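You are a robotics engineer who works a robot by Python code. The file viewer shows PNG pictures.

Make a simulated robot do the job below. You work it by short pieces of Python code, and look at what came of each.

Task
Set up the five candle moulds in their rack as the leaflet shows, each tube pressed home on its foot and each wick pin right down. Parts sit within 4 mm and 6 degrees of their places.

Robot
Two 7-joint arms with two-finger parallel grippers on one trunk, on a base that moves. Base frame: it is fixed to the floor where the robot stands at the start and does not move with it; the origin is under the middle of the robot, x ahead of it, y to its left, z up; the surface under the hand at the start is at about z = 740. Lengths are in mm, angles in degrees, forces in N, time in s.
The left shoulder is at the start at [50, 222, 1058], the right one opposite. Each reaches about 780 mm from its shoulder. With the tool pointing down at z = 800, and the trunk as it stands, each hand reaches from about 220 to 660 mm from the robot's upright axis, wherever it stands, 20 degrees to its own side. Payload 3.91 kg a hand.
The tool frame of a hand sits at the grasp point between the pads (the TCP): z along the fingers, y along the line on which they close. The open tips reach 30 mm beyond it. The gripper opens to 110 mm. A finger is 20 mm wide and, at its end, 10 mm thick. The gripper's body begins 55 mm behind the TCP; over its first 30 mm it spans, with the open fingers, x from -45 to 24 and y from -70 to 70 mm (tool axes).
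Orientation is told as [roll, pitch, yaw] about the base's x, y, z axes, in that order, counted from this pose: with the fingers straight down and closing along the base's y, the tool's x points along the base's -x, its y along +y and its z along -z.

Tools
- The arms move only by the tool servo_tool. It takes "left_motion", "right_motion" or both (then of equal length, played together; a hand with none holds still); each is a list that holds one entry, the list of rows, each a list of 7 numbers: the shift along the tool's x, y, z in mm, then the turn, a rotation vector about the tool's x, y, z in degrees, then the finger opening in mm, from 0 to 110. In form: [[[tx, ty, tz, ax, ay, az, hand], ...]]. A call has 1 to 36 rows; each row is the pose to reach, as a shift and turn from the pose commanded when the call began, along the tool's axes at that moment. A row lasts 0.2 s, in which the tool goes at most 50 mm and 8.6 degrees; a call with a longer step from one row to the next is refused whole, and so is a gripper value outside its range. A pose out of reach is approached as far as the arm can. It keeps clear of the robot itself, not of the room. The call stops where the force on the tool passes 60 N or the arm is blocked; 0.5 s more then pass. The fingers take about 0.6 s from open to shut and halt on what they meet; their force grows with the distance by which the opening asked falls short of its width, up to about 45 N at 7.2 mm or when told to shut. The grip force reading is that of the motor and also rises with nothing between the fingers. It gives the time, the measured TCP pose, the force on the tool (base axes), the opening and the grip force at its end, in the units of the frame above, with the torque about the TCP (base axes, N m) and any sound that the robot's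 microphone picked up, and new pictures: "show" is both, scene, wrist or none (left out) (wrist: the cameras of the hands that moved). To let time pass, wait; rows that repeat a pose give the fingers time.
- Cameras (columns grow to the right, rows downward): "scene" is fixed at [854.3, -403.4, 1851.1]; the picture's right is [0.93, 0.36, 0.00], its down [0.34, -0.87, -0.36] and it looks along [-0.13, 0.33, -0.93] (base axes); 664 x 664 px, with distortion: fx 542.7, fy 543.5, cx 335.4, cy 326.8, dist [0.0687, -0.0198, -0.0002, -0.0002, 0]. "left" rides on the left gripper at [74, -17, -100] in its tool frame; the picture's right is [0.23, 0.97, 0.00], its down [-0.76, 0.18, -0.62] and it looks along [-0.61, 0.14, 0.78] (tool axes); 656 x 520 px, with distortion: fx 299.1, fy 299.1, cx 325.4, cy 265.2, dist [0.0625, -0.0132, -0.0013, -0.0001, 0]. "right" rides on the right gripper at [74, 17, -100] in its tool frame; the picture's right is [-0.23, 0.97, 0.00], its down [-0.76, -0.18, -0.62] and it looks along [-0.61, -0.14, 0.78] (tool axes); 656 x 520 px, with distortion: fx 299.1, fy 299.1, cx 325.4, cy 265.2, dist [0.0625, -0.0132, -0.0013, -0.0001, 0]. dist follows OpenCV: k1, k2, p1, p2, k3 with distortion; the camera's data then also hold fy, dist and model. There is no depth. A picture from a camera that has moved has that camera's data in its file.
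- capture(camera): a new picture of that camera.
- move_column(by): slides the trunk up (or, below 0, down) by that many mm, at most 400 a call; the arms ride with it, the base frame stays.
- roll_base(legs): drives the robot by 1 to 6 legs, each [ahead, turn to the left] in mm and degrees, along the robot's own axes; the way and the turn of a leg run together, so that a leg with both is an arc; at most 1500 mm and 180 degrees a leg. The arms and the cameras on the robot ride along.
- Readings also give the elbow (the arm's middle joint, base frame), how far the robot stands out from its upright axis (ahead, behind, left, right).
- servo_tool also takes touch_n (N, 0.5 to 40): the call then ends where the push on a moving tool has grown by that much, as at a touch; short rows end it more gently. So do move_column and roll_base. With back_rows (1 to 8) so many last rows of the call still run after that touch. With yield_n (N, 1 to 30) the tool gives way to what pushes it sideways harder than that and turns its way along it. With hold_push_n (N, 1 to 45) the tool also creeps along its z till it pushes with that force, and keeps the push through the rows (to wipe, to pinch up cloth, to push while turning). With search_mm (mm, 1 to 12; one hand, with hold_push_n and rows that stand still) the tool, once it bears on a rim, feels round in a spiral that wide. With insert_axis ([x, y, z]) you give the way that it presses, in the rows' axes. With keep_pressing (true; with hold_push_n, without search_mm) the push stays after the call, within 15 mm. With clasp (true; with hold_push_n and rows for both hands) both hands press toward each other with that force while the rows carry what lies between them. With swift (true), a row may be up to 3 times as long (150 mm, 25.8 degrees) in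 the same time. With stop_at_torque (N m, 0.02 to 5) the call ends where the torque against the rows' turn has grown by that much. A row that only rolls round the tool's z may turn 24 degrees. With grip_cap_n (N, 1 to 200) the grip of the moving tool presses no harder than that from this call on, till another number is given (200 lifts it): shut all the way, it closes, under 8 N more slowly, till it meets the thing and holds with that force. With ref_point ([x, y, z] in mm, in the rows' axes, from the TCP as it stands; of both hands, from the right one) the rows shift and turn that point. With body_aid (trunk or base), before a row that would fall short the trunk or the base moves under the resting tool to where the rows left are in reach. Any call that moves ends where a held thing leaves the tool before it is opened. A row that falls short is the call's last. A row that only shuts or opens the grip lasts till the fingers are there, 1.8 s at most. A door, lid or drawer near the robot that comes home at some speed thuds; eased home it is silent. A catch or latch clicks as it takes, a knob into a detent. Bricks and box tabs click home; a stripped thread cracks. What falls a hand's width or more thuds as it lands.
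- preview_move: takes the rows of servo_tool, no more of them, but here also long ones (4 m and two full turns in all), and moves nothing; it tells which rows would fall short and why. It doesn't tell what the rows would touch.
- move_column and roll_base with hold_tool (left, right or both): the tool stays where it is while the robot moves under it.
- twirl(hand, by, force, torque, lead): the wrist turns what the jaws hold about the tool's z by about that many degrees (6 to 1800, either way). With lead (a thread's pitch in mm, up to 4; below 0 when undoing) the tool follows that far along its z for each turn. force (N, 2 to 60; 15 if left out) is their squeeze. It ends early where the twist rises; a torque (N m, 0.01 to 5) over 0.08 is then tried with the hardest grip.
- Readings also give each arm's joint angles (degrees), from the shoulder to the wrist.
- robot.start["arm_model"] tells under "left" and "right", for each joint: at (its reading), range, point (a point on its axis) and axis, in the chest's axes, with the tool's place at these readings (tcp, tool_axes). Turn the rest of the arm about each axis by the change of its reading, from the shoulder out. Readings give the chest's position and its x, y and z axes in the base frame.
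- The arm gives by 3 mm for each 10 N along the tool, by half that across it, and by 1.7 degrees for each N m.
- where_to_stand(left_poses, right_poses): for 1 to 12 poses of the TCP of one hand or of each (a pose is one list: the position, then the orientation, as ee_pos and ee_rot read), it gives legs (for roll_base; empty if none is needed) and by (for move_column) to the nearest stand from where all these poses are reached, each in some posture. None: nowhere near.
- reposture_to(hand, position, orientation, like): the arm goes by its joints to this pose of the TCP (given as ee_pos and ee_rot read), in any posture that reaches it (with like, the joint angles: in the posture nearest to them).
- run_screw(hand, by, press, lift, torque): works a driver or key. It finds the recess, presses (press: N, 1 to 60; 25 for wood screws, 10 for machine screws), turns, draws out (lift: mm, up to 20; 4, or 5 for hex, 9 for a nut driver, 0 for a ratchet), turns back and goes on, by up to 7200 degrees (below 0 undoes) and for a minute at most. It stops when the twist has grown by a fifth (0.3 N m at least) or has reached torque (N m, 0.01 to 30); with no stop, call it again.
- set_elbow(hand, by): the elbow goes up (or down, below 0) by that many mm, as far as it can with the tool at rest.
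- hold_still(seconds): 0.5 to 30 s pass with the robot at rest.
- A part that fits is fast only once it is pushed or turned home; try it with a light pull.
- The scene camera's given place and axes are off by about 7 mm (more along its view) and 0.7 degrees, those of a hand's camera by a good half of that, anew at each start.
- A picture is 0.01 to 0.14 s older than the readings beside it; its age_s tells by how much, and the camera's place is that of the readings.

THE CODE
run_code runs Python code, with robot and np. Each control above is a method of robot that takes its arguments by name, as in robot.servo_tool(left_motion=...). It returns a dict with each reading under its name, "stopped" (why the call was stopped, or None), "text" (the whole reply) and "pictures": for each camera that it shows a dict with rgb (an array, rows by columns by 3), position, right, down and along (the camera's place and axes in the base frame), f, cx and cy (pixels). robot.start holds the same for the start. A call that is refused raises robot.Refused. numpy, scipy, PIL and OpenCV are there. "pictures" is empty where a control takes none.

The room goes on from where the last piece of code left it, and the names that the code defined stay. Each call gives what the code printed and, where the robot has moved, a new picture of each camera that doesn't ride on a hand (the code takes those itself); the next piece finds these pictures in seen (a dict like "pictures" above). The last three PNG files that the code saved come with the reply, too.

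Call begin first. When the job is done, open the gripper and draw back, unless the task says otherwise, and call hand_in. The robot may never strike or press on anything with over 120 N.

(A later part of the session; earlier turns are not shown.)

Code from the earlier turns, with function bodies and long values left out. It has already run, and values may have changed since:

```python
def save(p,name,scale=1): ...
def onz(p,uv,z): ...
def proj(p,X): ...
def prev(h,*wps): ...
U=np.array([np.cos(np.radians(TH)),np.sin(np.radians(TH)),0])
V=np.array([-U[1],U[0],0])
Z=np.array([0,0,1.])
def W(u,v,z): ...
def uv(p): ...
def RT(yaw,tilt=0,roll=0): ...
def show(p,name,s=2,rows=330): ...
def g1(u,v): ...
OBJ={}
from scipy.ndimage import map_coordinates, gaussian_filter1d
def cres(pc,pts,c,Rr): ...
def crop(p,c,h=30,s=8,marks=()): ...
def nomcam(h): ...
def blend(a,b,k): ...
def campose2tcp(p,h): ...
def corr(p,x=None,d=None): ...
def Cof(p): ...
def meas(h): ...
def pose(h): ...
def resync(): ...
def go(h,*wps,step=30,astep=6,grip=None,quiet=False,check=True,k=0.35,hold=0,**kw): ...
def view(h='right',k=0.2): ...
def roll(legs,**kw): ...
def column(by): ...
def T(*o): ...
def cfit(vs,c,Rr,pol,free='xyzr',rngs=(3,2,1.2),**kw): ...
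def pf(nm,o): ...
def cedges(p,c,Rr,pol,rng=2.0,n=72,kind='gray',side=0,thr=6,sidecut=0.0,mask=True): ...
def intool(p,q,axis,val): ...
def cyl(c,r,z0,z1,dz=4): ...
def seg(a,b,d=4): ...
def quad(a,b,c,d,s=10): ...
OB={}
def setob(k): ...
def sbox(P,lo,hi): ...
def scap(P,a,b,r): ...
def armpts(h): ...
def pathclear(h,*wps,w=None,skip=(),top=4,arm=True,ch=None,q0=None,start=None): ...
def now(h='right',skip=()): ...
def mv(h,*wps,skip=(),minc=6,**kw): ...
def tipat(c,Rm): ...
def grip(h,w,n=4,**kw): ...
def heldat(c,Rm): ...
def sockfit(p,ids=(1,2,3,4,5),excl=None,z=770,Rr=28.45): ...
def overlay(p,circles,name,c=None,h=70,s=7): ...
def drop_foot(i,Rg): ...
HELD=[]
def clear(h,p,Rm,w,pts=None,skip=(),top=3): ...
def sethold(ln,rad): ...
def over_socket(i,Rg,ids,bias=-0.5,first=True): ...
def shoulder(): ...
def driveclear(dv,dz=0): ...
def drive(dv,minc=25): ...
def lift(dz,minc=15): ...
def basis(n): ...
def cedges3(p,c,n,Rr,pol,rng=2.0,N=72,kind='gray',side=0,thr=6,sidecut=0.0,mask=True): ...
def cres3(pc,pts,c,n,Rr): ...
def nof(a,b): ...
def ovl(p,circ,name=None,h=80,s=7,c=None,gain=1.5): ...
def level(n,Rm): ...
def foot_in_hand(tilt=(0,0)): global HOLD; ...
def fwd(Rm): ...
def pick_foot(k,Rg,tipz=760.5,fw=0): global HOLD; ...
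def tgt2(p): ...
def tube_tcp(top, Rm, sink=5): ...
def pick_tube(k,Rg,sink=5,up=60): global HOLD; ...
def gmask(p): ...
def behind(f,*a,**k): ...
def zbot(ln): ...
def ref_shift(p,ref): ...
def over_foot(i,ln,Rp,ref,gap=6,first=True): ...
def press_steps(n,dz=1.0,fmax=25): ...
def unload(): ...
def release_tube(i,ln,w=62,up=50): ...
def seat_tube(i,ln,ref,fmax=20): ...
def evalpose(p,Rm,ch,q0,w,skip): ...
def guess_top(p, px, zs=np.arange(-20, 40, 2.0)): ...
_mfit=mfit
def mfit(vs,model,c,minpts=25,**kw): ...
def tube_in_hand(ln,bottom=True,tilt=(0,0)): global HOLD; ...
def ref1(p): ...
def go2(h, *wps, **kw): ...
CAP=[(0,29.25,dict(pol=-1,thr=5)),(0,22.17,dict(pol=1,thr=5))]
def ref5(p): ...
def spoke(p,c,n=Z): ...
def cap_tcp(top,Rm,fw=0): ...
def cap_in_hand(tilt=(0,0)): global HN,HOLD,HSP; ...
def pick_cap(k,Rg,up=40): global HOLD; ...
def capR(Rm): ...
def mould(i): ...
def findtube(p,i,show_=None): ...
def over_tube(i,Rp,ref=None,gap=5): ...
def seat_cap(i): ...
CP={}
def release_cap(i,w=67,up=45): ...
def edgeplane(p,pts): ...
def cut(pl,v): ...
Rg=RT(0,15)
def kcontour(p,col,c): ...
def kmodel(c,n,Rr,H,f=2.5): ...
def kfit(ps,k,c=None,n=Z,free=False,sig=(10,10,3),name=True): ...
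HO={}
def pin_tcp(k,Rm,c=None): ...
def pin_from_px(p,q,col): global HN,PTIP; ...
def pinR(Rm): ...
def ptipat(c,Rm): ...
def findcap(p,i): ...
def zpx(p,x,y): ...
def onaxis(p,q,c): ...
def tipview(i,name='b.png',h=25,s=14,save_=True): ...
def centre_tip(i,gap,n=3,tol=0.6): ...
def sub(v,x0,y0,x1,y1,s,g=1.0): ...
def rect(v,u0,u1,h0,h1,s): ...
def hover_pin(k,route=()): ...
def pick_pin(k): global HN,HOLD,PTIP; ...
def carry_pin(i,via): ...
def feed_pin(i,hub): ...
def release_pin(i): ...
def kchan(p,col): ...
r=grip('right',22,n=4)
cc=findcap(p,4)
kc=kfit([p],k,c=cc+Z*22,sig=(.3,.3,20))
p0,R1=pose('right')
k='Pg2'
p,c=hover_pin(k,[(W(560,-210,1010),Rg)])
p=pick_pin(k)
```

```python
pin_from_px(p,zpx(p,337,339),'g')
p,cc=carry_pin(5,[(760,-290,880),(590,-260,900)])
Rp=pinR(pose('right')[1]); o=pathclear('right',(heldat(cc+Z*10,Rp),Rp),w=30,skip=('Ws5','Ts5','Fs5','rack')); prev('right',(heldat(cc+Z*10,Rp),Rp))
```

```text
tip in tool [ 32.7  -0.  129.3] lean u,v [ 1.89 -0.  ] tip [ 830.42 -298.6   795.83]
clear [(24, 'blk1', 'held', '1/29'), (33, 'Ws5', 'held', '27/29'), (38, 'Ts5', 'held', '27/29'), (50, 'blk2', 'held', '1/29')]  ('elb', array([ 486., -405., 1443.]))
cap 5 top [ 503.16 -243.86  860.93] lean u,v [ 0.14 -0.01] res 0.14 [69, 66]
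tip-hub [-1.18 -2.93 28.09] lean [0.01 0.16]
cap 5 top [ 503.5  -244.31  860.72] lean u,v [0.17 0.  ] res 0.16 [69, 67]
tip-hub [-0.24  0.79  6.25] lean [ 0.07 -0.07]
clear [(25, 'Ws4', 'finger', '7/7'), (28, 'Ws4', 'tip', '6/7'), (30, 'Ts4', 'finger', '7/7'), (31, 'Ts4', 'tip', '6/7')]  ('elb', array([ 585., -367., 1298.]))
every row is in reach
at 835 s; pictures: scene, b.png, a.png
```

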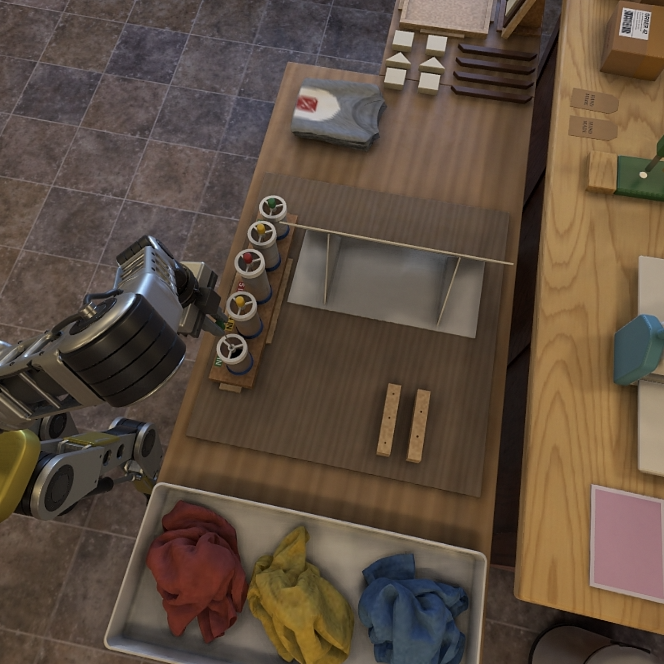

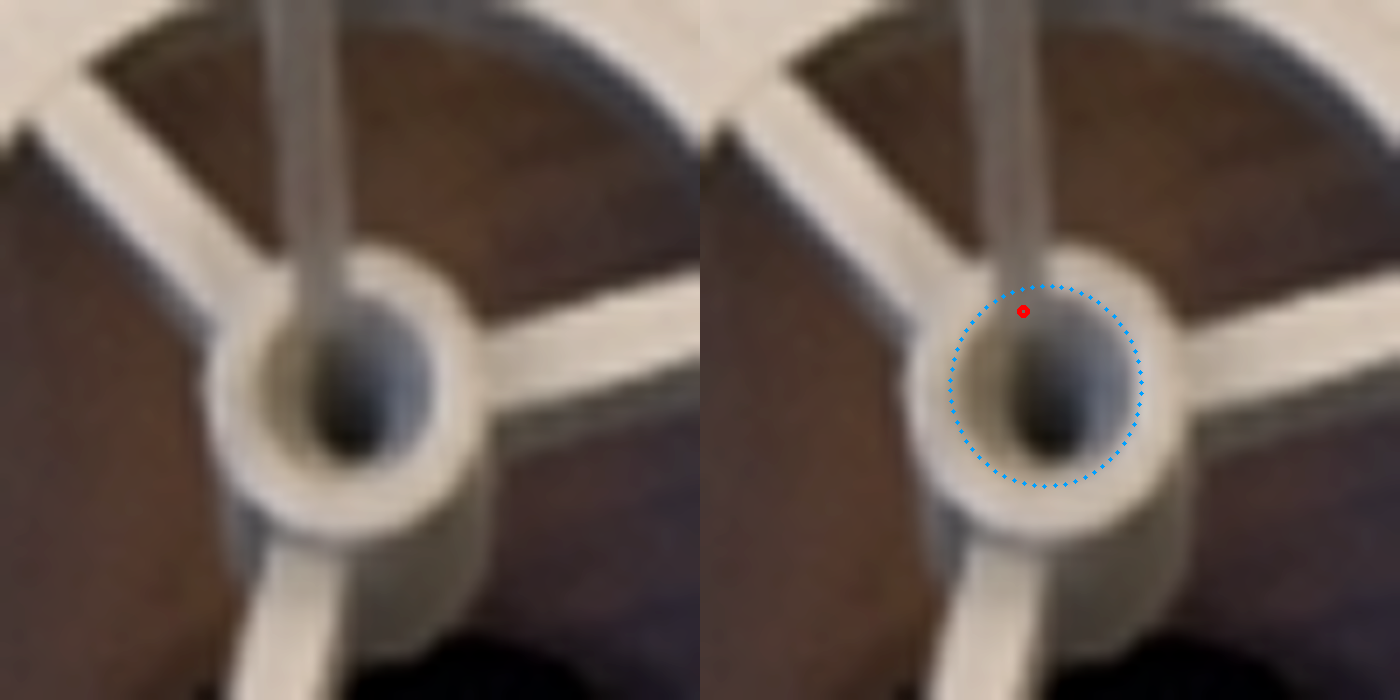

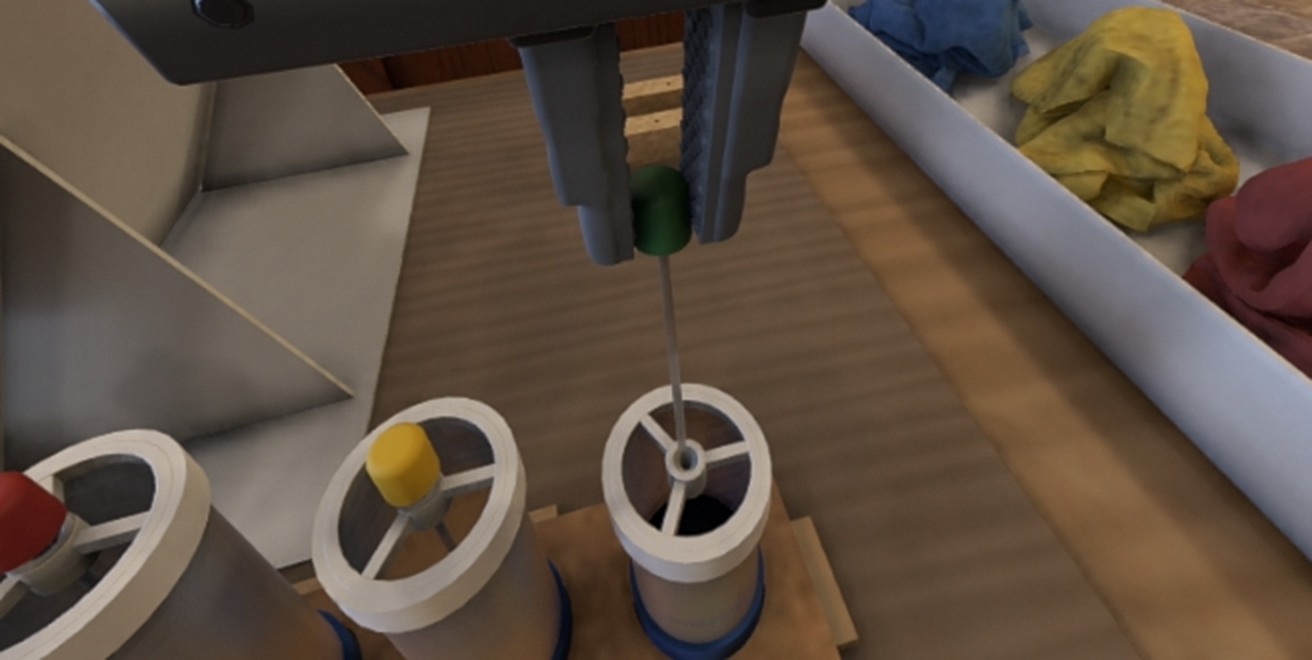

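```python
p=feed_pin(5,cc+W(0.2,0,0))
```

```text
right t 838.3 uvz [ 496.13 -244.16  973.6 ] rot [0.3, -16.9, 9.8] F [-0.6 -0.5 -0.1] T [-0.02, -0.01, -0.01] w 14.6 gf 21.8 elb [ 563. -402. 1362.] q [ -13.  126.  -18.  137. -100.   56.  -37.] stop: None
cap 5 top [ 504.1  -244.25  860.63] lean u,v [0.12 0.  ] res 0.17 [70, 66]
tip-hub [ -0.93   0.46 -22.1 ] lean [ 0.06 -0.12]
right t 840.9 uvz [ 498.25 -244.82  932.1 ] rot [0.0, -17.0, 9.7] F [-0.6  0.2 -0.9] T [-0.01, 0.02, 0.0] w 14.6 gf 21.7 elb [ 579. -380. 1333.] q [ -24.  121.  -14.  134. -110.   56.  -31.] stop: None
cap 5 top [ 505.16 -244.68  860.98] lean u,v [ 0.82 -0.01] res 0.19 [52, 61]
tip-hub [ -0.84   0.18 -63.72] lean [-0.01  0.  ]
right t 843.5 uvz [ 497.1  -245.64  915.4 ] rot [0.0, -17.0, 9.7] F [ 1.2  0.1 -0.3] T [-0.04, 0.02, -0.01] w 14.6 gf 21.7 elb [ 581. -373. 1316.] q [ -30.  118.  -11.  133. -113.   56.  -29.] stop: stopped in row 10 (right hand): the force on the tool changed by as much as was asked; the commanded pose now lies on the row's line, as far along as the tool got
knob above cap rim [-1.37 -0.53 29.7 ]
at 843 s; pictures: scene, b.png, a.png
```

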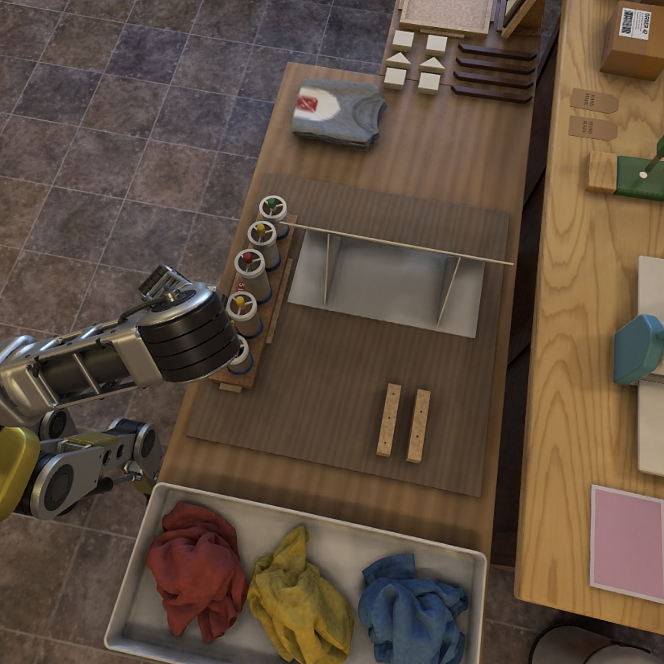

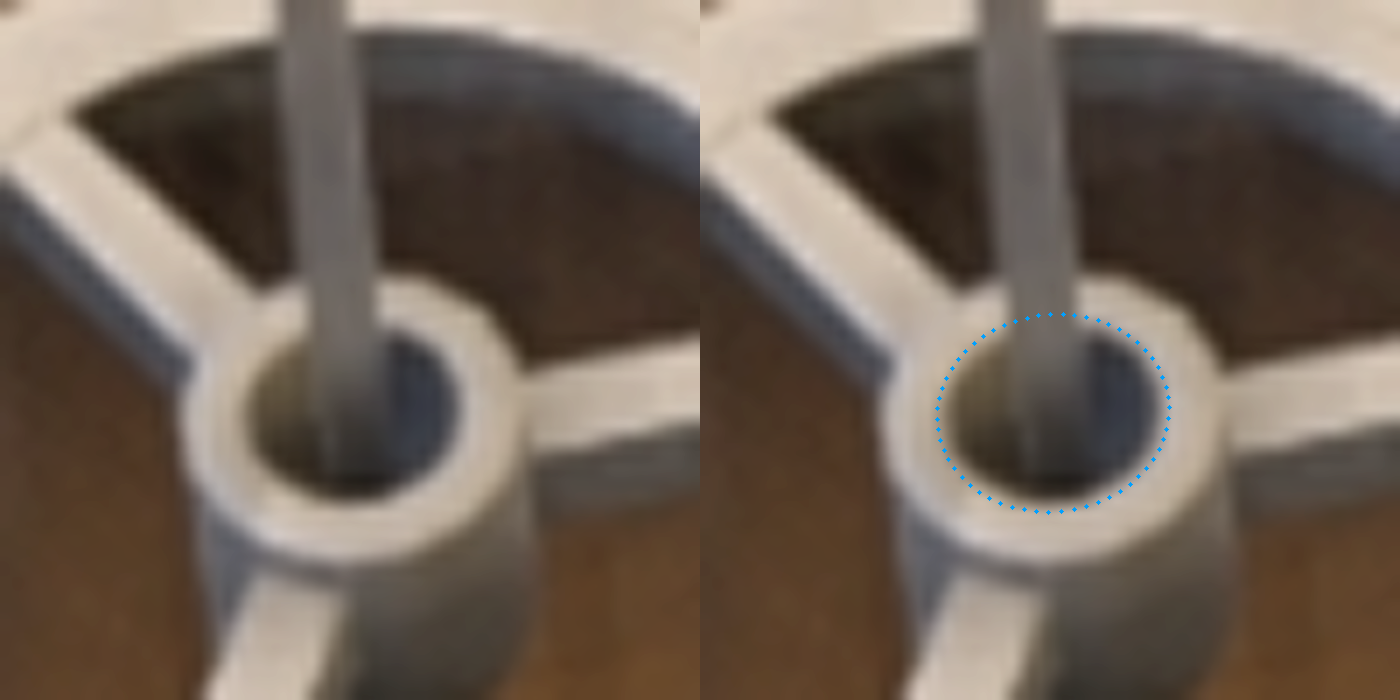

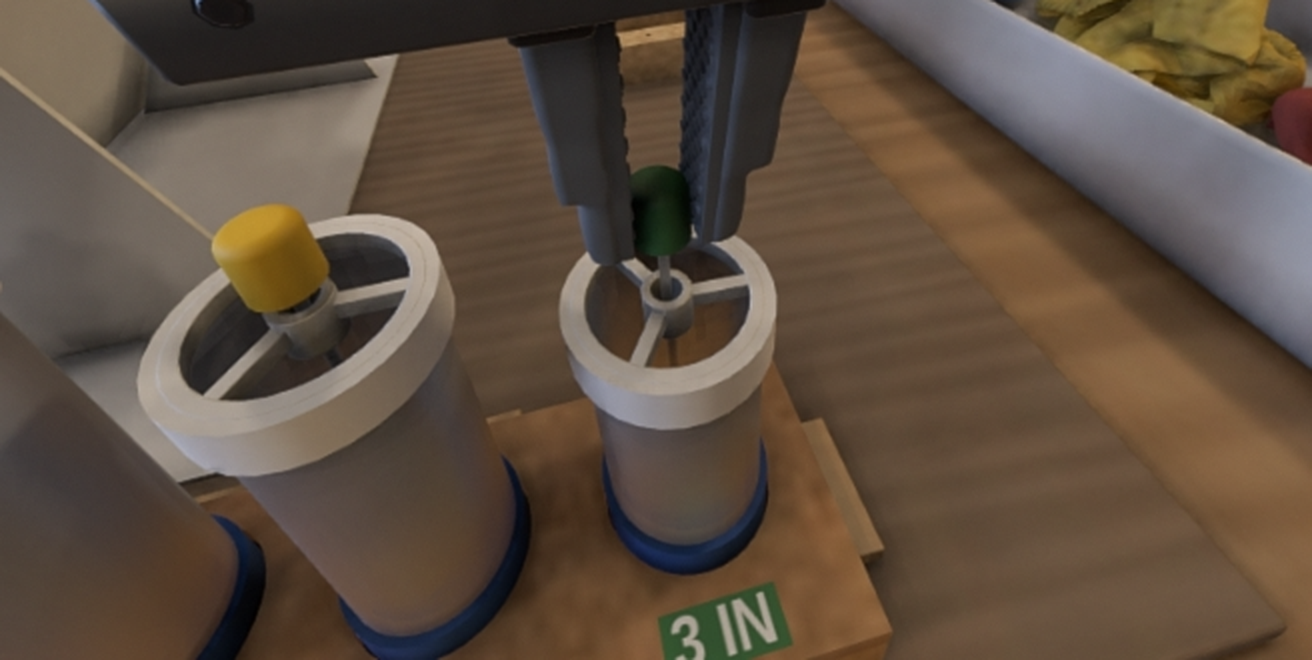

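```python
r=grip('right',22,n=4); print([l for l in r['text'].split('\n') if 'sound' in l or 'heard' in l]); HELD.clear()
p=view(); show(p,'a.png'); cc=findcap(p,5); kc=kfit([p],k,c=cc+Z*22,sig=(.3,.3,20)); print(uv(kc-cc))
```

```text
right t 844.6 uvz [ 497.1  -245.64  915.4 ] rot [0.0, -17.0, 9.7] F [ 0.3  0.4 -0.5] T [0.0, 0.02, 0.01] w 21.5 gf 0.1 elb [ 581. -373. 1316.] q [ -30.  118.  -11.  133. -113.   56.  -29.] stop: None
[]
cap 5 top [ 504.76 -245.02  859.8 ] lean u,v [0.04 0.04] res 0.21 [39, 45]
Pg2 [ 504.73 -244.93  874.47] [] res 0.68
[-0.03  0.09 14.67]
at 845 s; pictures: scene, a.png
```

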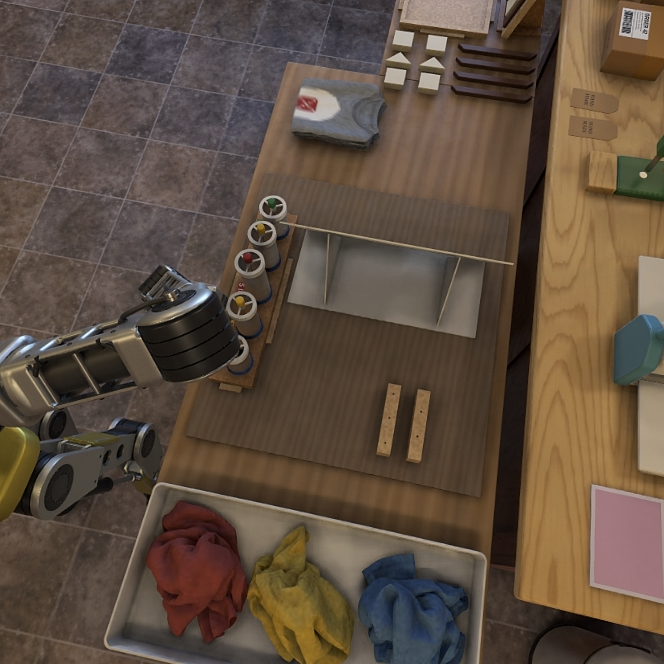

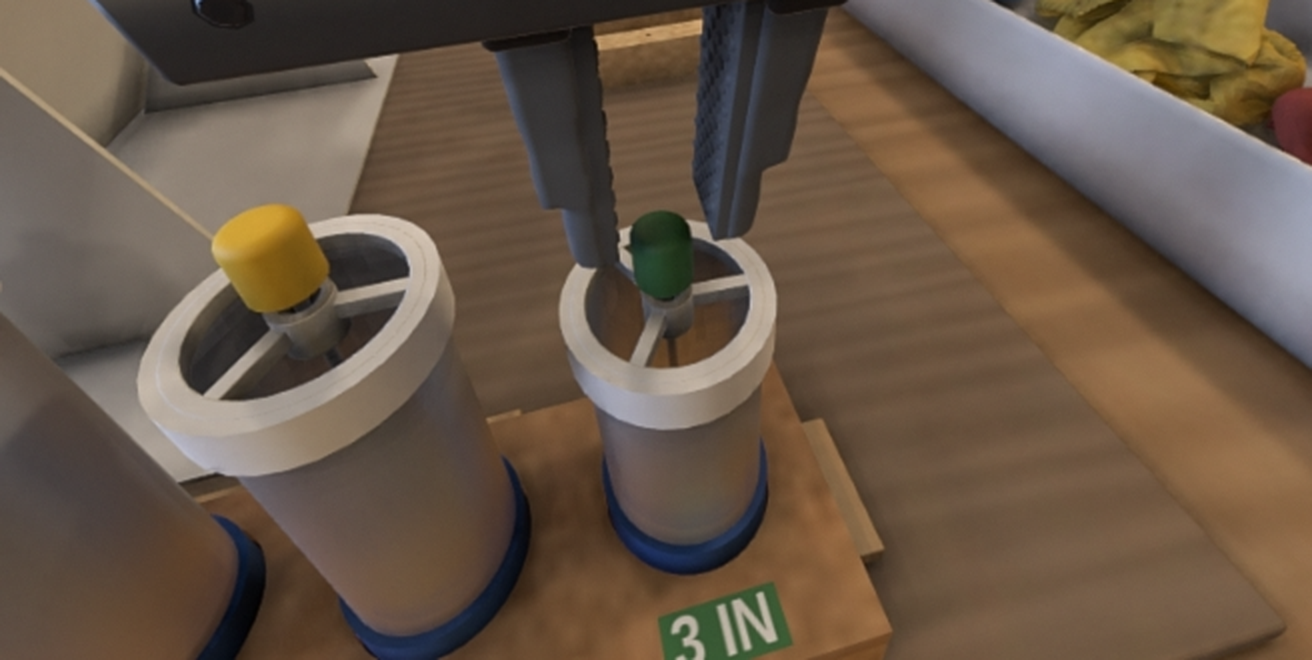

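```python
OBJ['Ps5']=kc; OB['Ps5']=cyl(kc,8.5,kc[2]-10,kc[2]+10)
p0,R1=pose('right'); mv('right',(p0+[0,0,50],R1),step=10,quiet=True,skip=('Ps5','Ws5','Ts5'))
mv('right',(W(500,-225,1020),Rg),grip=100,step=15,quiet=True)
fin=[view()]
for v in (-130,-40,30):
    mv('right',(W(485,v,1030),Rg),step=20,quiet=True); fin.append(view())
cols={1:'Pg',2:'Py',3:'Pr',4:'Py',5:'Pg'}
for i,j in ((5,0),(4,1),(3,2),(2,3),(1,3)):
    p=fin[j]; cc,n=mfit([p],CAP,CP[i],sig=(5,5,3,3,3),name='cap %d'%i); kc=kfit([p],cols[i],c=cc+Z*15,sig=(.3,.3,10),name=False)
    print('   spoke',round(spoke(p,cc,n),1),'knob rel',uv(kc-cc))
show(fin[1],'a.png'); show(fin[2],'b.png'); show(fin[3],'c.png')
```

```text
clear [(35, 'Ws4', 'tip', '1/4'), (40, 'Ts4', 'tip', '1/4'), (47, 'Ws4', 'finger', '1/4'), (51, 'Ps4', 'finger', '1/4')]  ('elb', array([ 566., -399., 1358.]))
clear [(38, 'Ps4', 'tip', '1/4'), (62, 'Ws4', 'tip', '1/4'), (64, 'Ps4', 'finger', '1/4'), (67, 'Ts4', 'tip', '1/4')]  ('elb', array([ 553., -426., 1384.]))
clear [(60, 'Ps3', 'tip', '5/7'), (64, 'board', 'tip', '7/7'), (66, 'board', 'finger', '7/7'), (79, 'Ps4', 'tip', '1/7')]  ('elb', array([ 535., -348., 1375.]))
clear [(58, 'board', 'tip', '3/7'), (63, 'Ps3', 'tip', '7/7'), (63, 'board', 'finger', '2/7'), (87, 'Ws3', 'tip', '1/7')]  ('elb', array([ 503., -283., 1355.]))
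clear [(58, 'board', 'tip', '4/5'), (62, 'Ps3', 'tip', '1/5'), (63, 'board', 'finger', '4/5'), (87, 'Ws3', 'tip', '3/5')]  ('elb', array([ 478., -237., 1316.]))
cap 5 top [ 504.03 -245.22  860.63] lean u,v [ 0.8 -0.1] res 0.14 [72, 69]
   spoke 28.1 knob rel [-0.09  0.58 16.67]
cap 4 top [ 503.49 -162.62  885.87] lean u,v [ 0.34 -0.23] res 0.15 [72, 70]
   spoke 29.1 knob rel [ 0.31  0.   14.65]
cap 3 top [502.02 -80.72 911.3 ] lean u,v [0.36 0.04] res 0.15 [62, 69]
   spoke 29.4 knob rel [-0.24  0.02 13.69]
cap 2 top [501.65   1.9  885.97] lean u,v [ 0.45 -0.08] res 0.16 [64, 70]
   spoke 29.1 knob rel [ 0.3  -0.1  14.26]
cap 1 top [500.91  83.58 861.04] lean u,v [ 0.41 -0.1 ] res 0.13 [65, 72]
   spoke 29.9 knob rel [-0.17 -0.34 14.67]
at 852 s; pictures: scene, a.png, b.png, c.png
```

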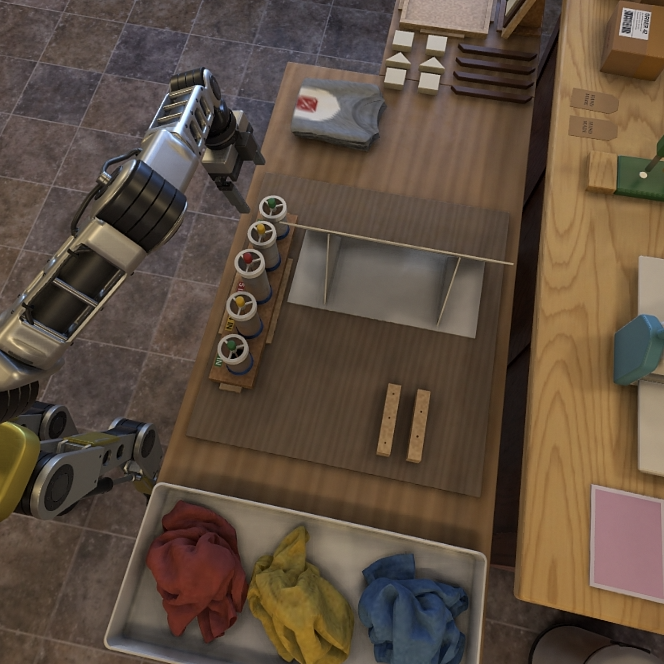

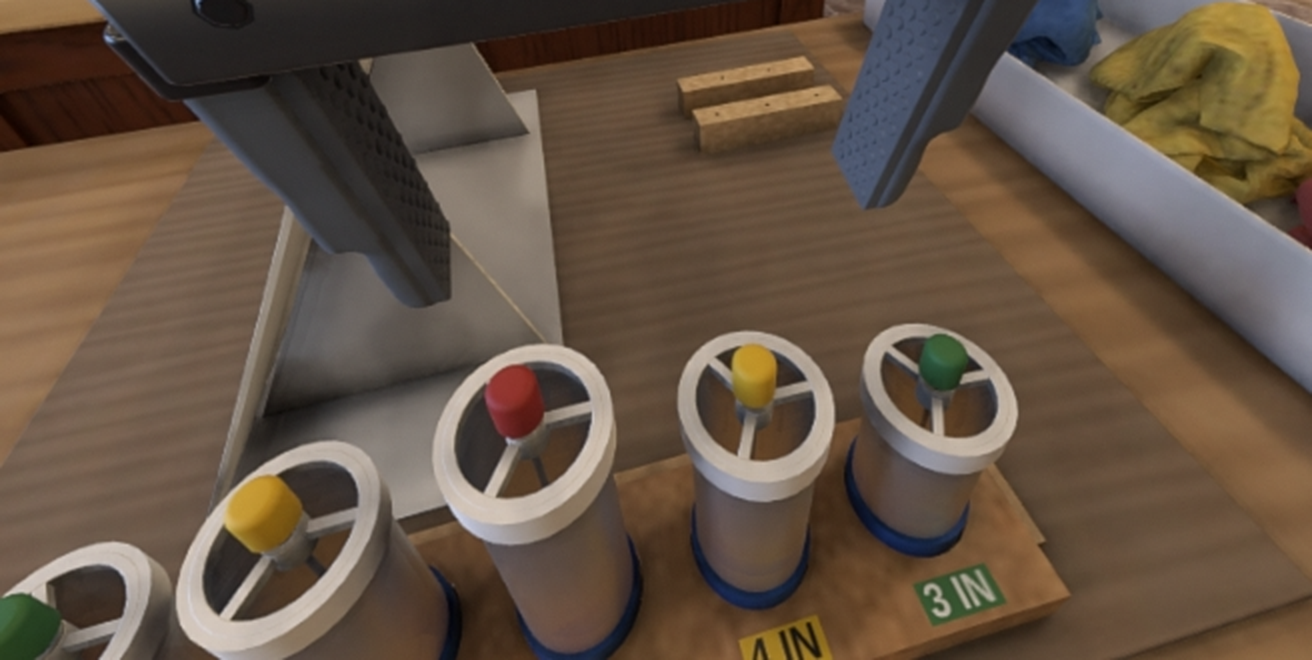

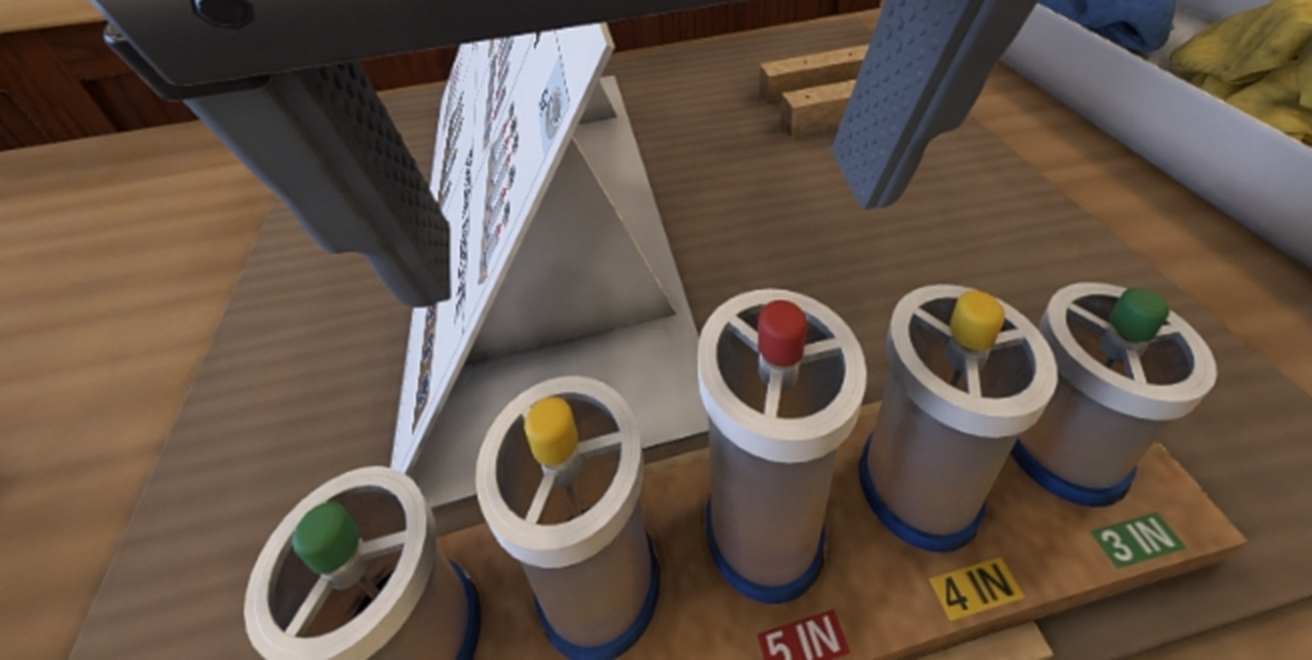

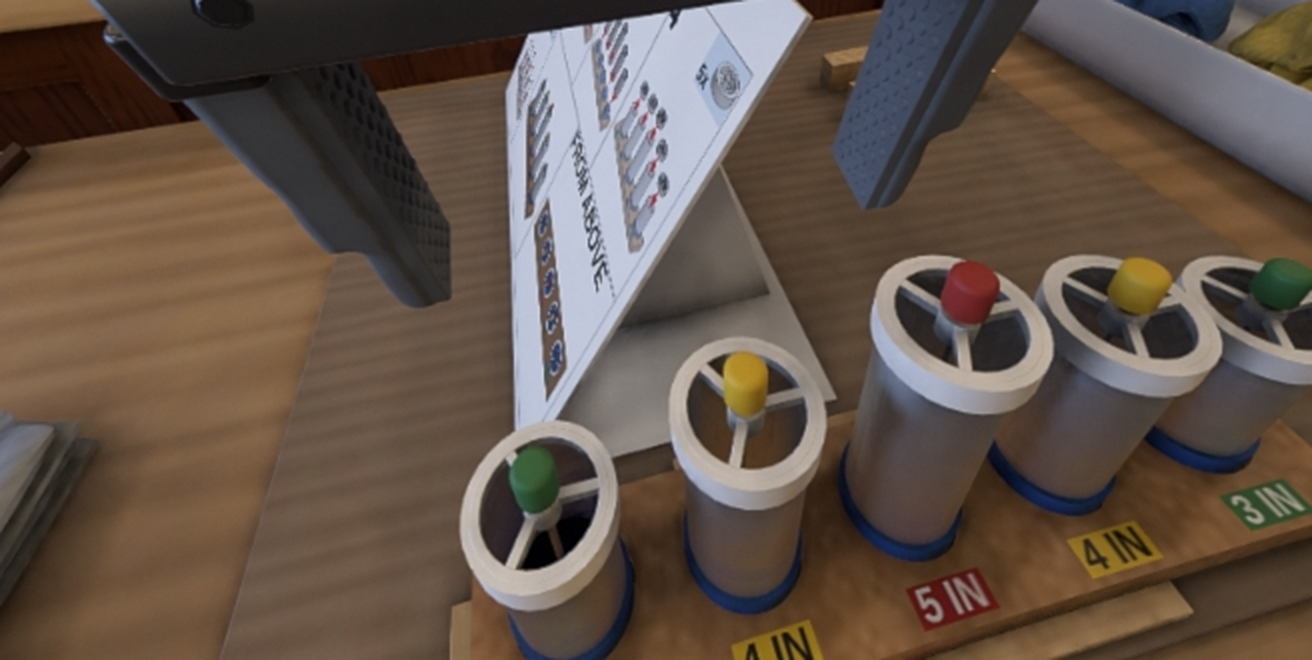

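```python
for i in (5,4):
  for j in (1,2):
    p=fin[j]; cc,n=mfit([p],CAP,CP[i],sig=(5,5,3,3,3),name='cap %d'%i); kc=kfit([p],cols[i],c=cc+Z*15,sig=(.3,.3,10),name=False)
    print('   spoke',round(spoke(p,cc,n),1),'knob rel',uv(kc-cc))
mv('right',(W(440,0,1080),Rg),(W(380,-110,1120),RT(10,10)),grip=110,step=20)
r=robot.hold_still(seconds=2.0); print(r['right_width'],r['left_width'],r['right_ft_force'],r['left_ft_force'])
p=view(); show(p,'a.png')
s=robot.capture(camera='scene')['pictures']['scene']['rgb']; s0=robot.start['pictures']['scene']['rgb']
save(np.hstack([np.asarray(s0),np.asarray(s)]).astype(np.uint8),'b.png')
```

```text
cap 5 top [ 504.66 -244.36  860.36] lean u,v [ 0.54 -0.18] res 0.13 [72, 63]
   spoke 27.2 knob rel [ 0.39  0.56 14.8 ]
cap 5 top [ 505.22 -244.45  859.78] lean u,v [ 0.18 -0.15] res 0.14 [65, 62]
   spoke 26.5 knob rel [ 0.76  0.2  13.88]
cap 4 top [ 503.49 -162.62  885.87] lean u,v [ 0.34 -0.23] res 0.15 [72, 70]
   spoke 29.1 knob rel [ 0.31  0.   14.65]
cap 4 top [ 503.89 -162.57  885.58] lean u,v [ 0.38 -0.24] res 0.13 [72, 61]
   spoke 29.6 knob rel [ 0.43  0.01 14.42]
clear [(67, 'board', 'tip', '1/14'), (75, 'board', 'finger', '1/14'), (82, 'Ps3', 'tip', '1/14'), (99, 'Ws3', 'tip', '1/14')]  ('elb', array([ 514., -336., 1391.]))
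right t 854.2 uvz [ 378.68 -109.89 1119.2 ] rot [0.2, -10.4, 19.5] F [-0.5 -0.4 -0.1] T [-0.05, -0.01, 0.01] w 109.9 gf 0.1 elb [ 534. -332. 1368.] q [-35. 131.  41. 112. -69.  82. -53.] stop: None
109.9 110.1 [0.9, 0.4, 0.0] [0.5, 0.0, 0.4]
at 856 s; pictures: scene, a.png, b.png
```

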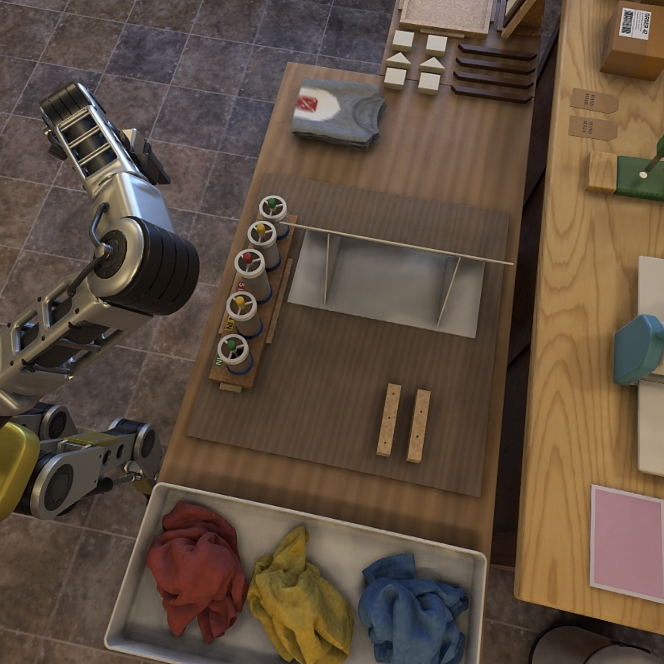

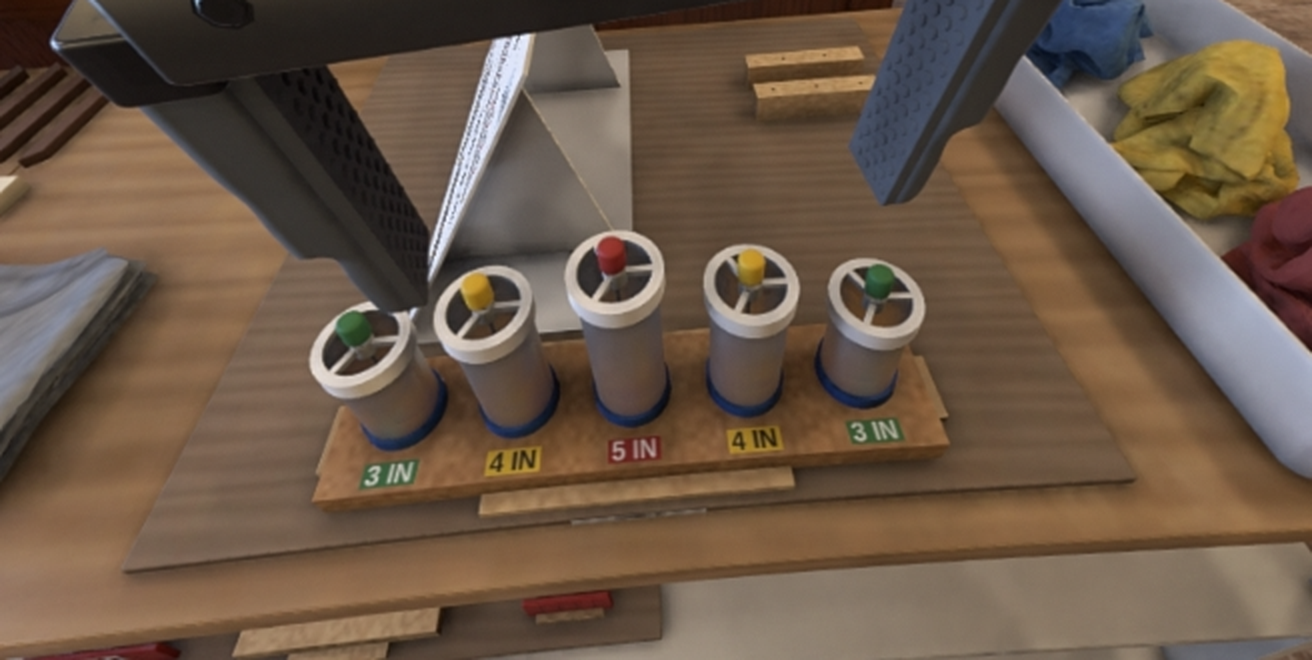

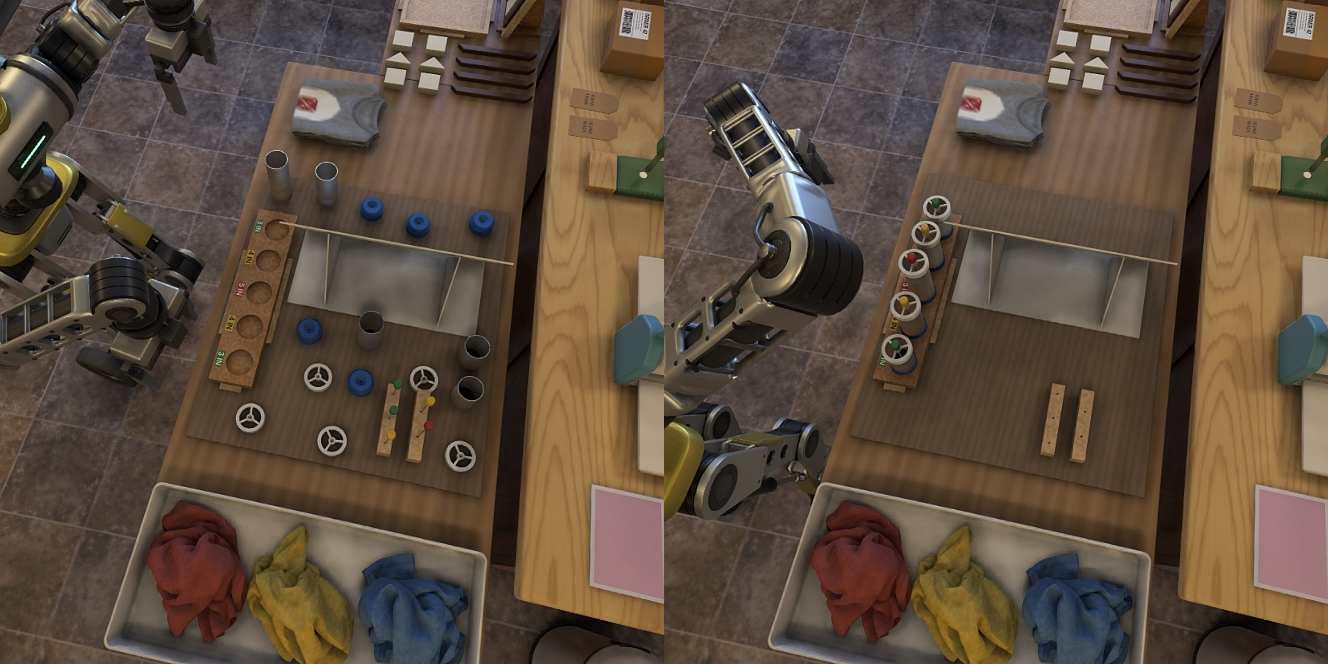

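```python
def spokes(p,c,n=Z):
    pc=corr(p); img=np.asarray(p['rgb']).astype(float).min(2); out=[]
    for a0 in (30,150,270):
        th=np.radians(np.arange(a0-25,a0+25,0.25)); rs=np.arange(13,21,0.5)
        P=c+rs[:,None,None]*(np.cos(th)[None,:,None]*U+np.sin(th)[None,:,None]*V)
        q=proj(pc,P.reshape(-1,3)); v=map_coordinates(img,[q[:,1],q[:,0]],order=1).reshape(len(rs),-1).mean(0)
        w=np.clip(v-(v.min()+0.7*(v.max()-v.min())),0,None); out.append(round(float(np.degrees(th@w/w.sum())-a0+30),1))
    return out
pl=view(); cs={}
for i,ps in ((5,[fin[0],fin[1],pl]),(4,[fin[0],fin[1],pl]),(3,[fin[1],fin[2],pl]),(2,[fin[2],fin[3],pl]),(1,[fin[2],fin[3]])):
    for p in ps:
        cc,n=_mfit([p],CAP,CP[i],sig=(5,5,1,.5,.5),name='cap %d'%i); print('     ',spokes(p,cc)); cs[i]=uv(cc)
d=cs[5]-cs[1]; print('rack direction',np.degrees(np.arctan2(d[1],d[0]))%120)
cc,n=mfit([fin[0]],CAP,CP[5],sig=(5,5,1,.5,.5),name='c5')
ovl(fin[0],[(cc+r_*(np.cos(np.radians(a))*U+np.sin(np.radians(a))*V),Z,0.05,(255,0,0)) for a in (30.5,150.5,270.5) for r_ in (10,14,18,22)],'a.png',h=55,s=8,c=proj(corr(fin[0]),cc)[0],gain=1.1);
```

```text
cap 5 top [ 504.05 -245.22  860.58] lean u,v [ 0.69 -0.05] res 0.14 [72, 69]
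      [29.3, 27.4, 27.2]
cap 5 top [ 504.74 -244.46  860.19] lean u,v [ 0.36 -0.09] res 0.13 [72, 63]
      [29.4, 27.5, 27.0]
cap 5 top [ 502.87 -243.91  859.84] lean u,v [ 0.06 -0.01] res 0.08 [72, 68]
      [29.5, 27.5, 25.9]
cap 4 top [ 502.94 -163.22  885.76] lean u,v [0.27 0.04] res 0.21 [71, 70]
      [51.2, 29.6, 28.9]
cap 4 top [ 503.57 -162.64  885.72] lean u,v [ 0.15 -0.07] res 0.15 [72, 70]
      [31.0, 29.4, 28.8]
cap 4 top [ 501.43 -161.93  885.6 ] lean u,v [ 0.13 -0.04] res 0.08 [72, 69]
      [32.2, 29.6, 27.7]
cap 3 top [501.62 -80.74 911.48] lean u,v [0.13 0.07] res 0.16 [70, 71]
      [45.0, 30.0, 29.4]
cap 3 top [502.08 -80.76 911.18] lean u,v [0.2  0.01] res 0.15 [62, 69]
      [31.5, 29.7, 29.2]
cap 3 top [499.69 -80.09 910.91] lean u,v [0.22 0.04] res 0.09 [69, 70]
      [36.2, 30.1, 29.1]
cap 2 top [501.9    1.69 885.8 ] lean u,v [0.06 0.01] res 0.17 [67, 71]
      [37.8, 30.0, 29.5]
cap 2 top [501.8    1.83 885.63] lean u,v [ 0.14 -0.04] res 0.16 [64, 70]
      [31.4, 29.7, 29.2]
cap 2 top [499.43   2.33 885.33] lean u,v [ 0.1  -0.02] res 0.09 [64, 68]
      [50.4, 30.5, 29.0]
cap 1 top [500.89  83.22 861.34] lean u,v [0.06 0.09] res 0.16 [57, 72]
      [42.3, 29.7, 29.1]
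cap 1 top [501.05  83.64 860.71] lean u,v [ 0.08 -0.04] res 0.14 [65, 72]
      [32.1, 29.7, 28.8]
rack direction 30.316951636616565
c5 top [ 504.05 -245.22  860.58] lean u,v [ 0.69 -0.05] res 0.14 [72, 69]
at 856 s; pictures: a.png
```

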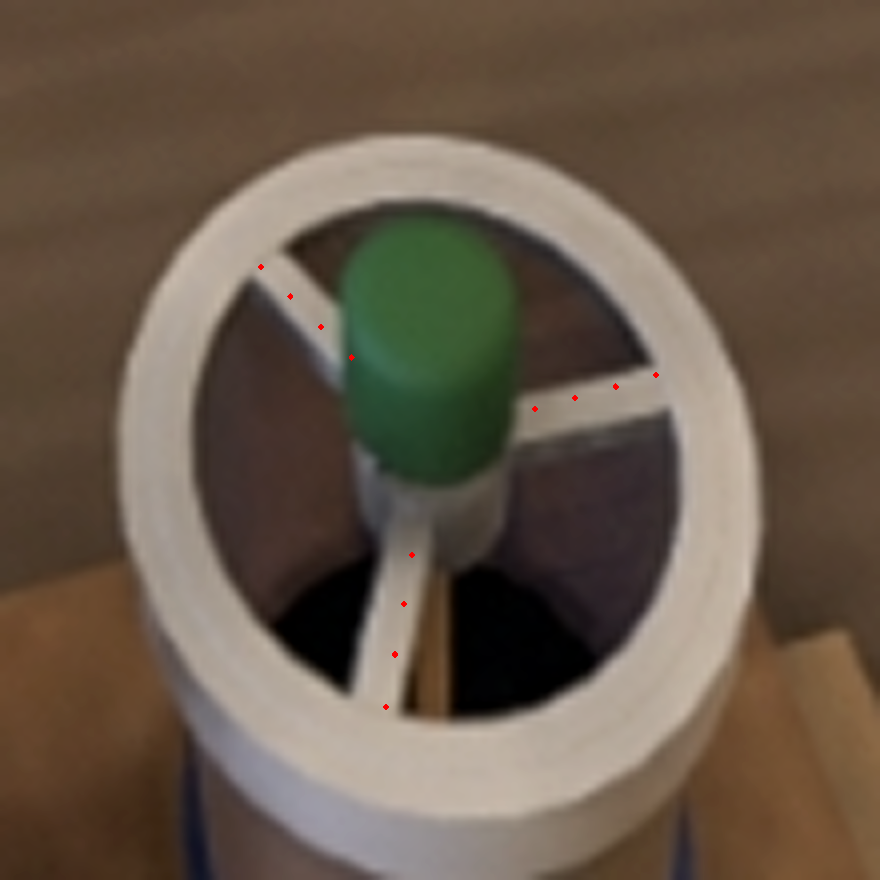

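Request:
hand_in()

```text
Handed in.
```

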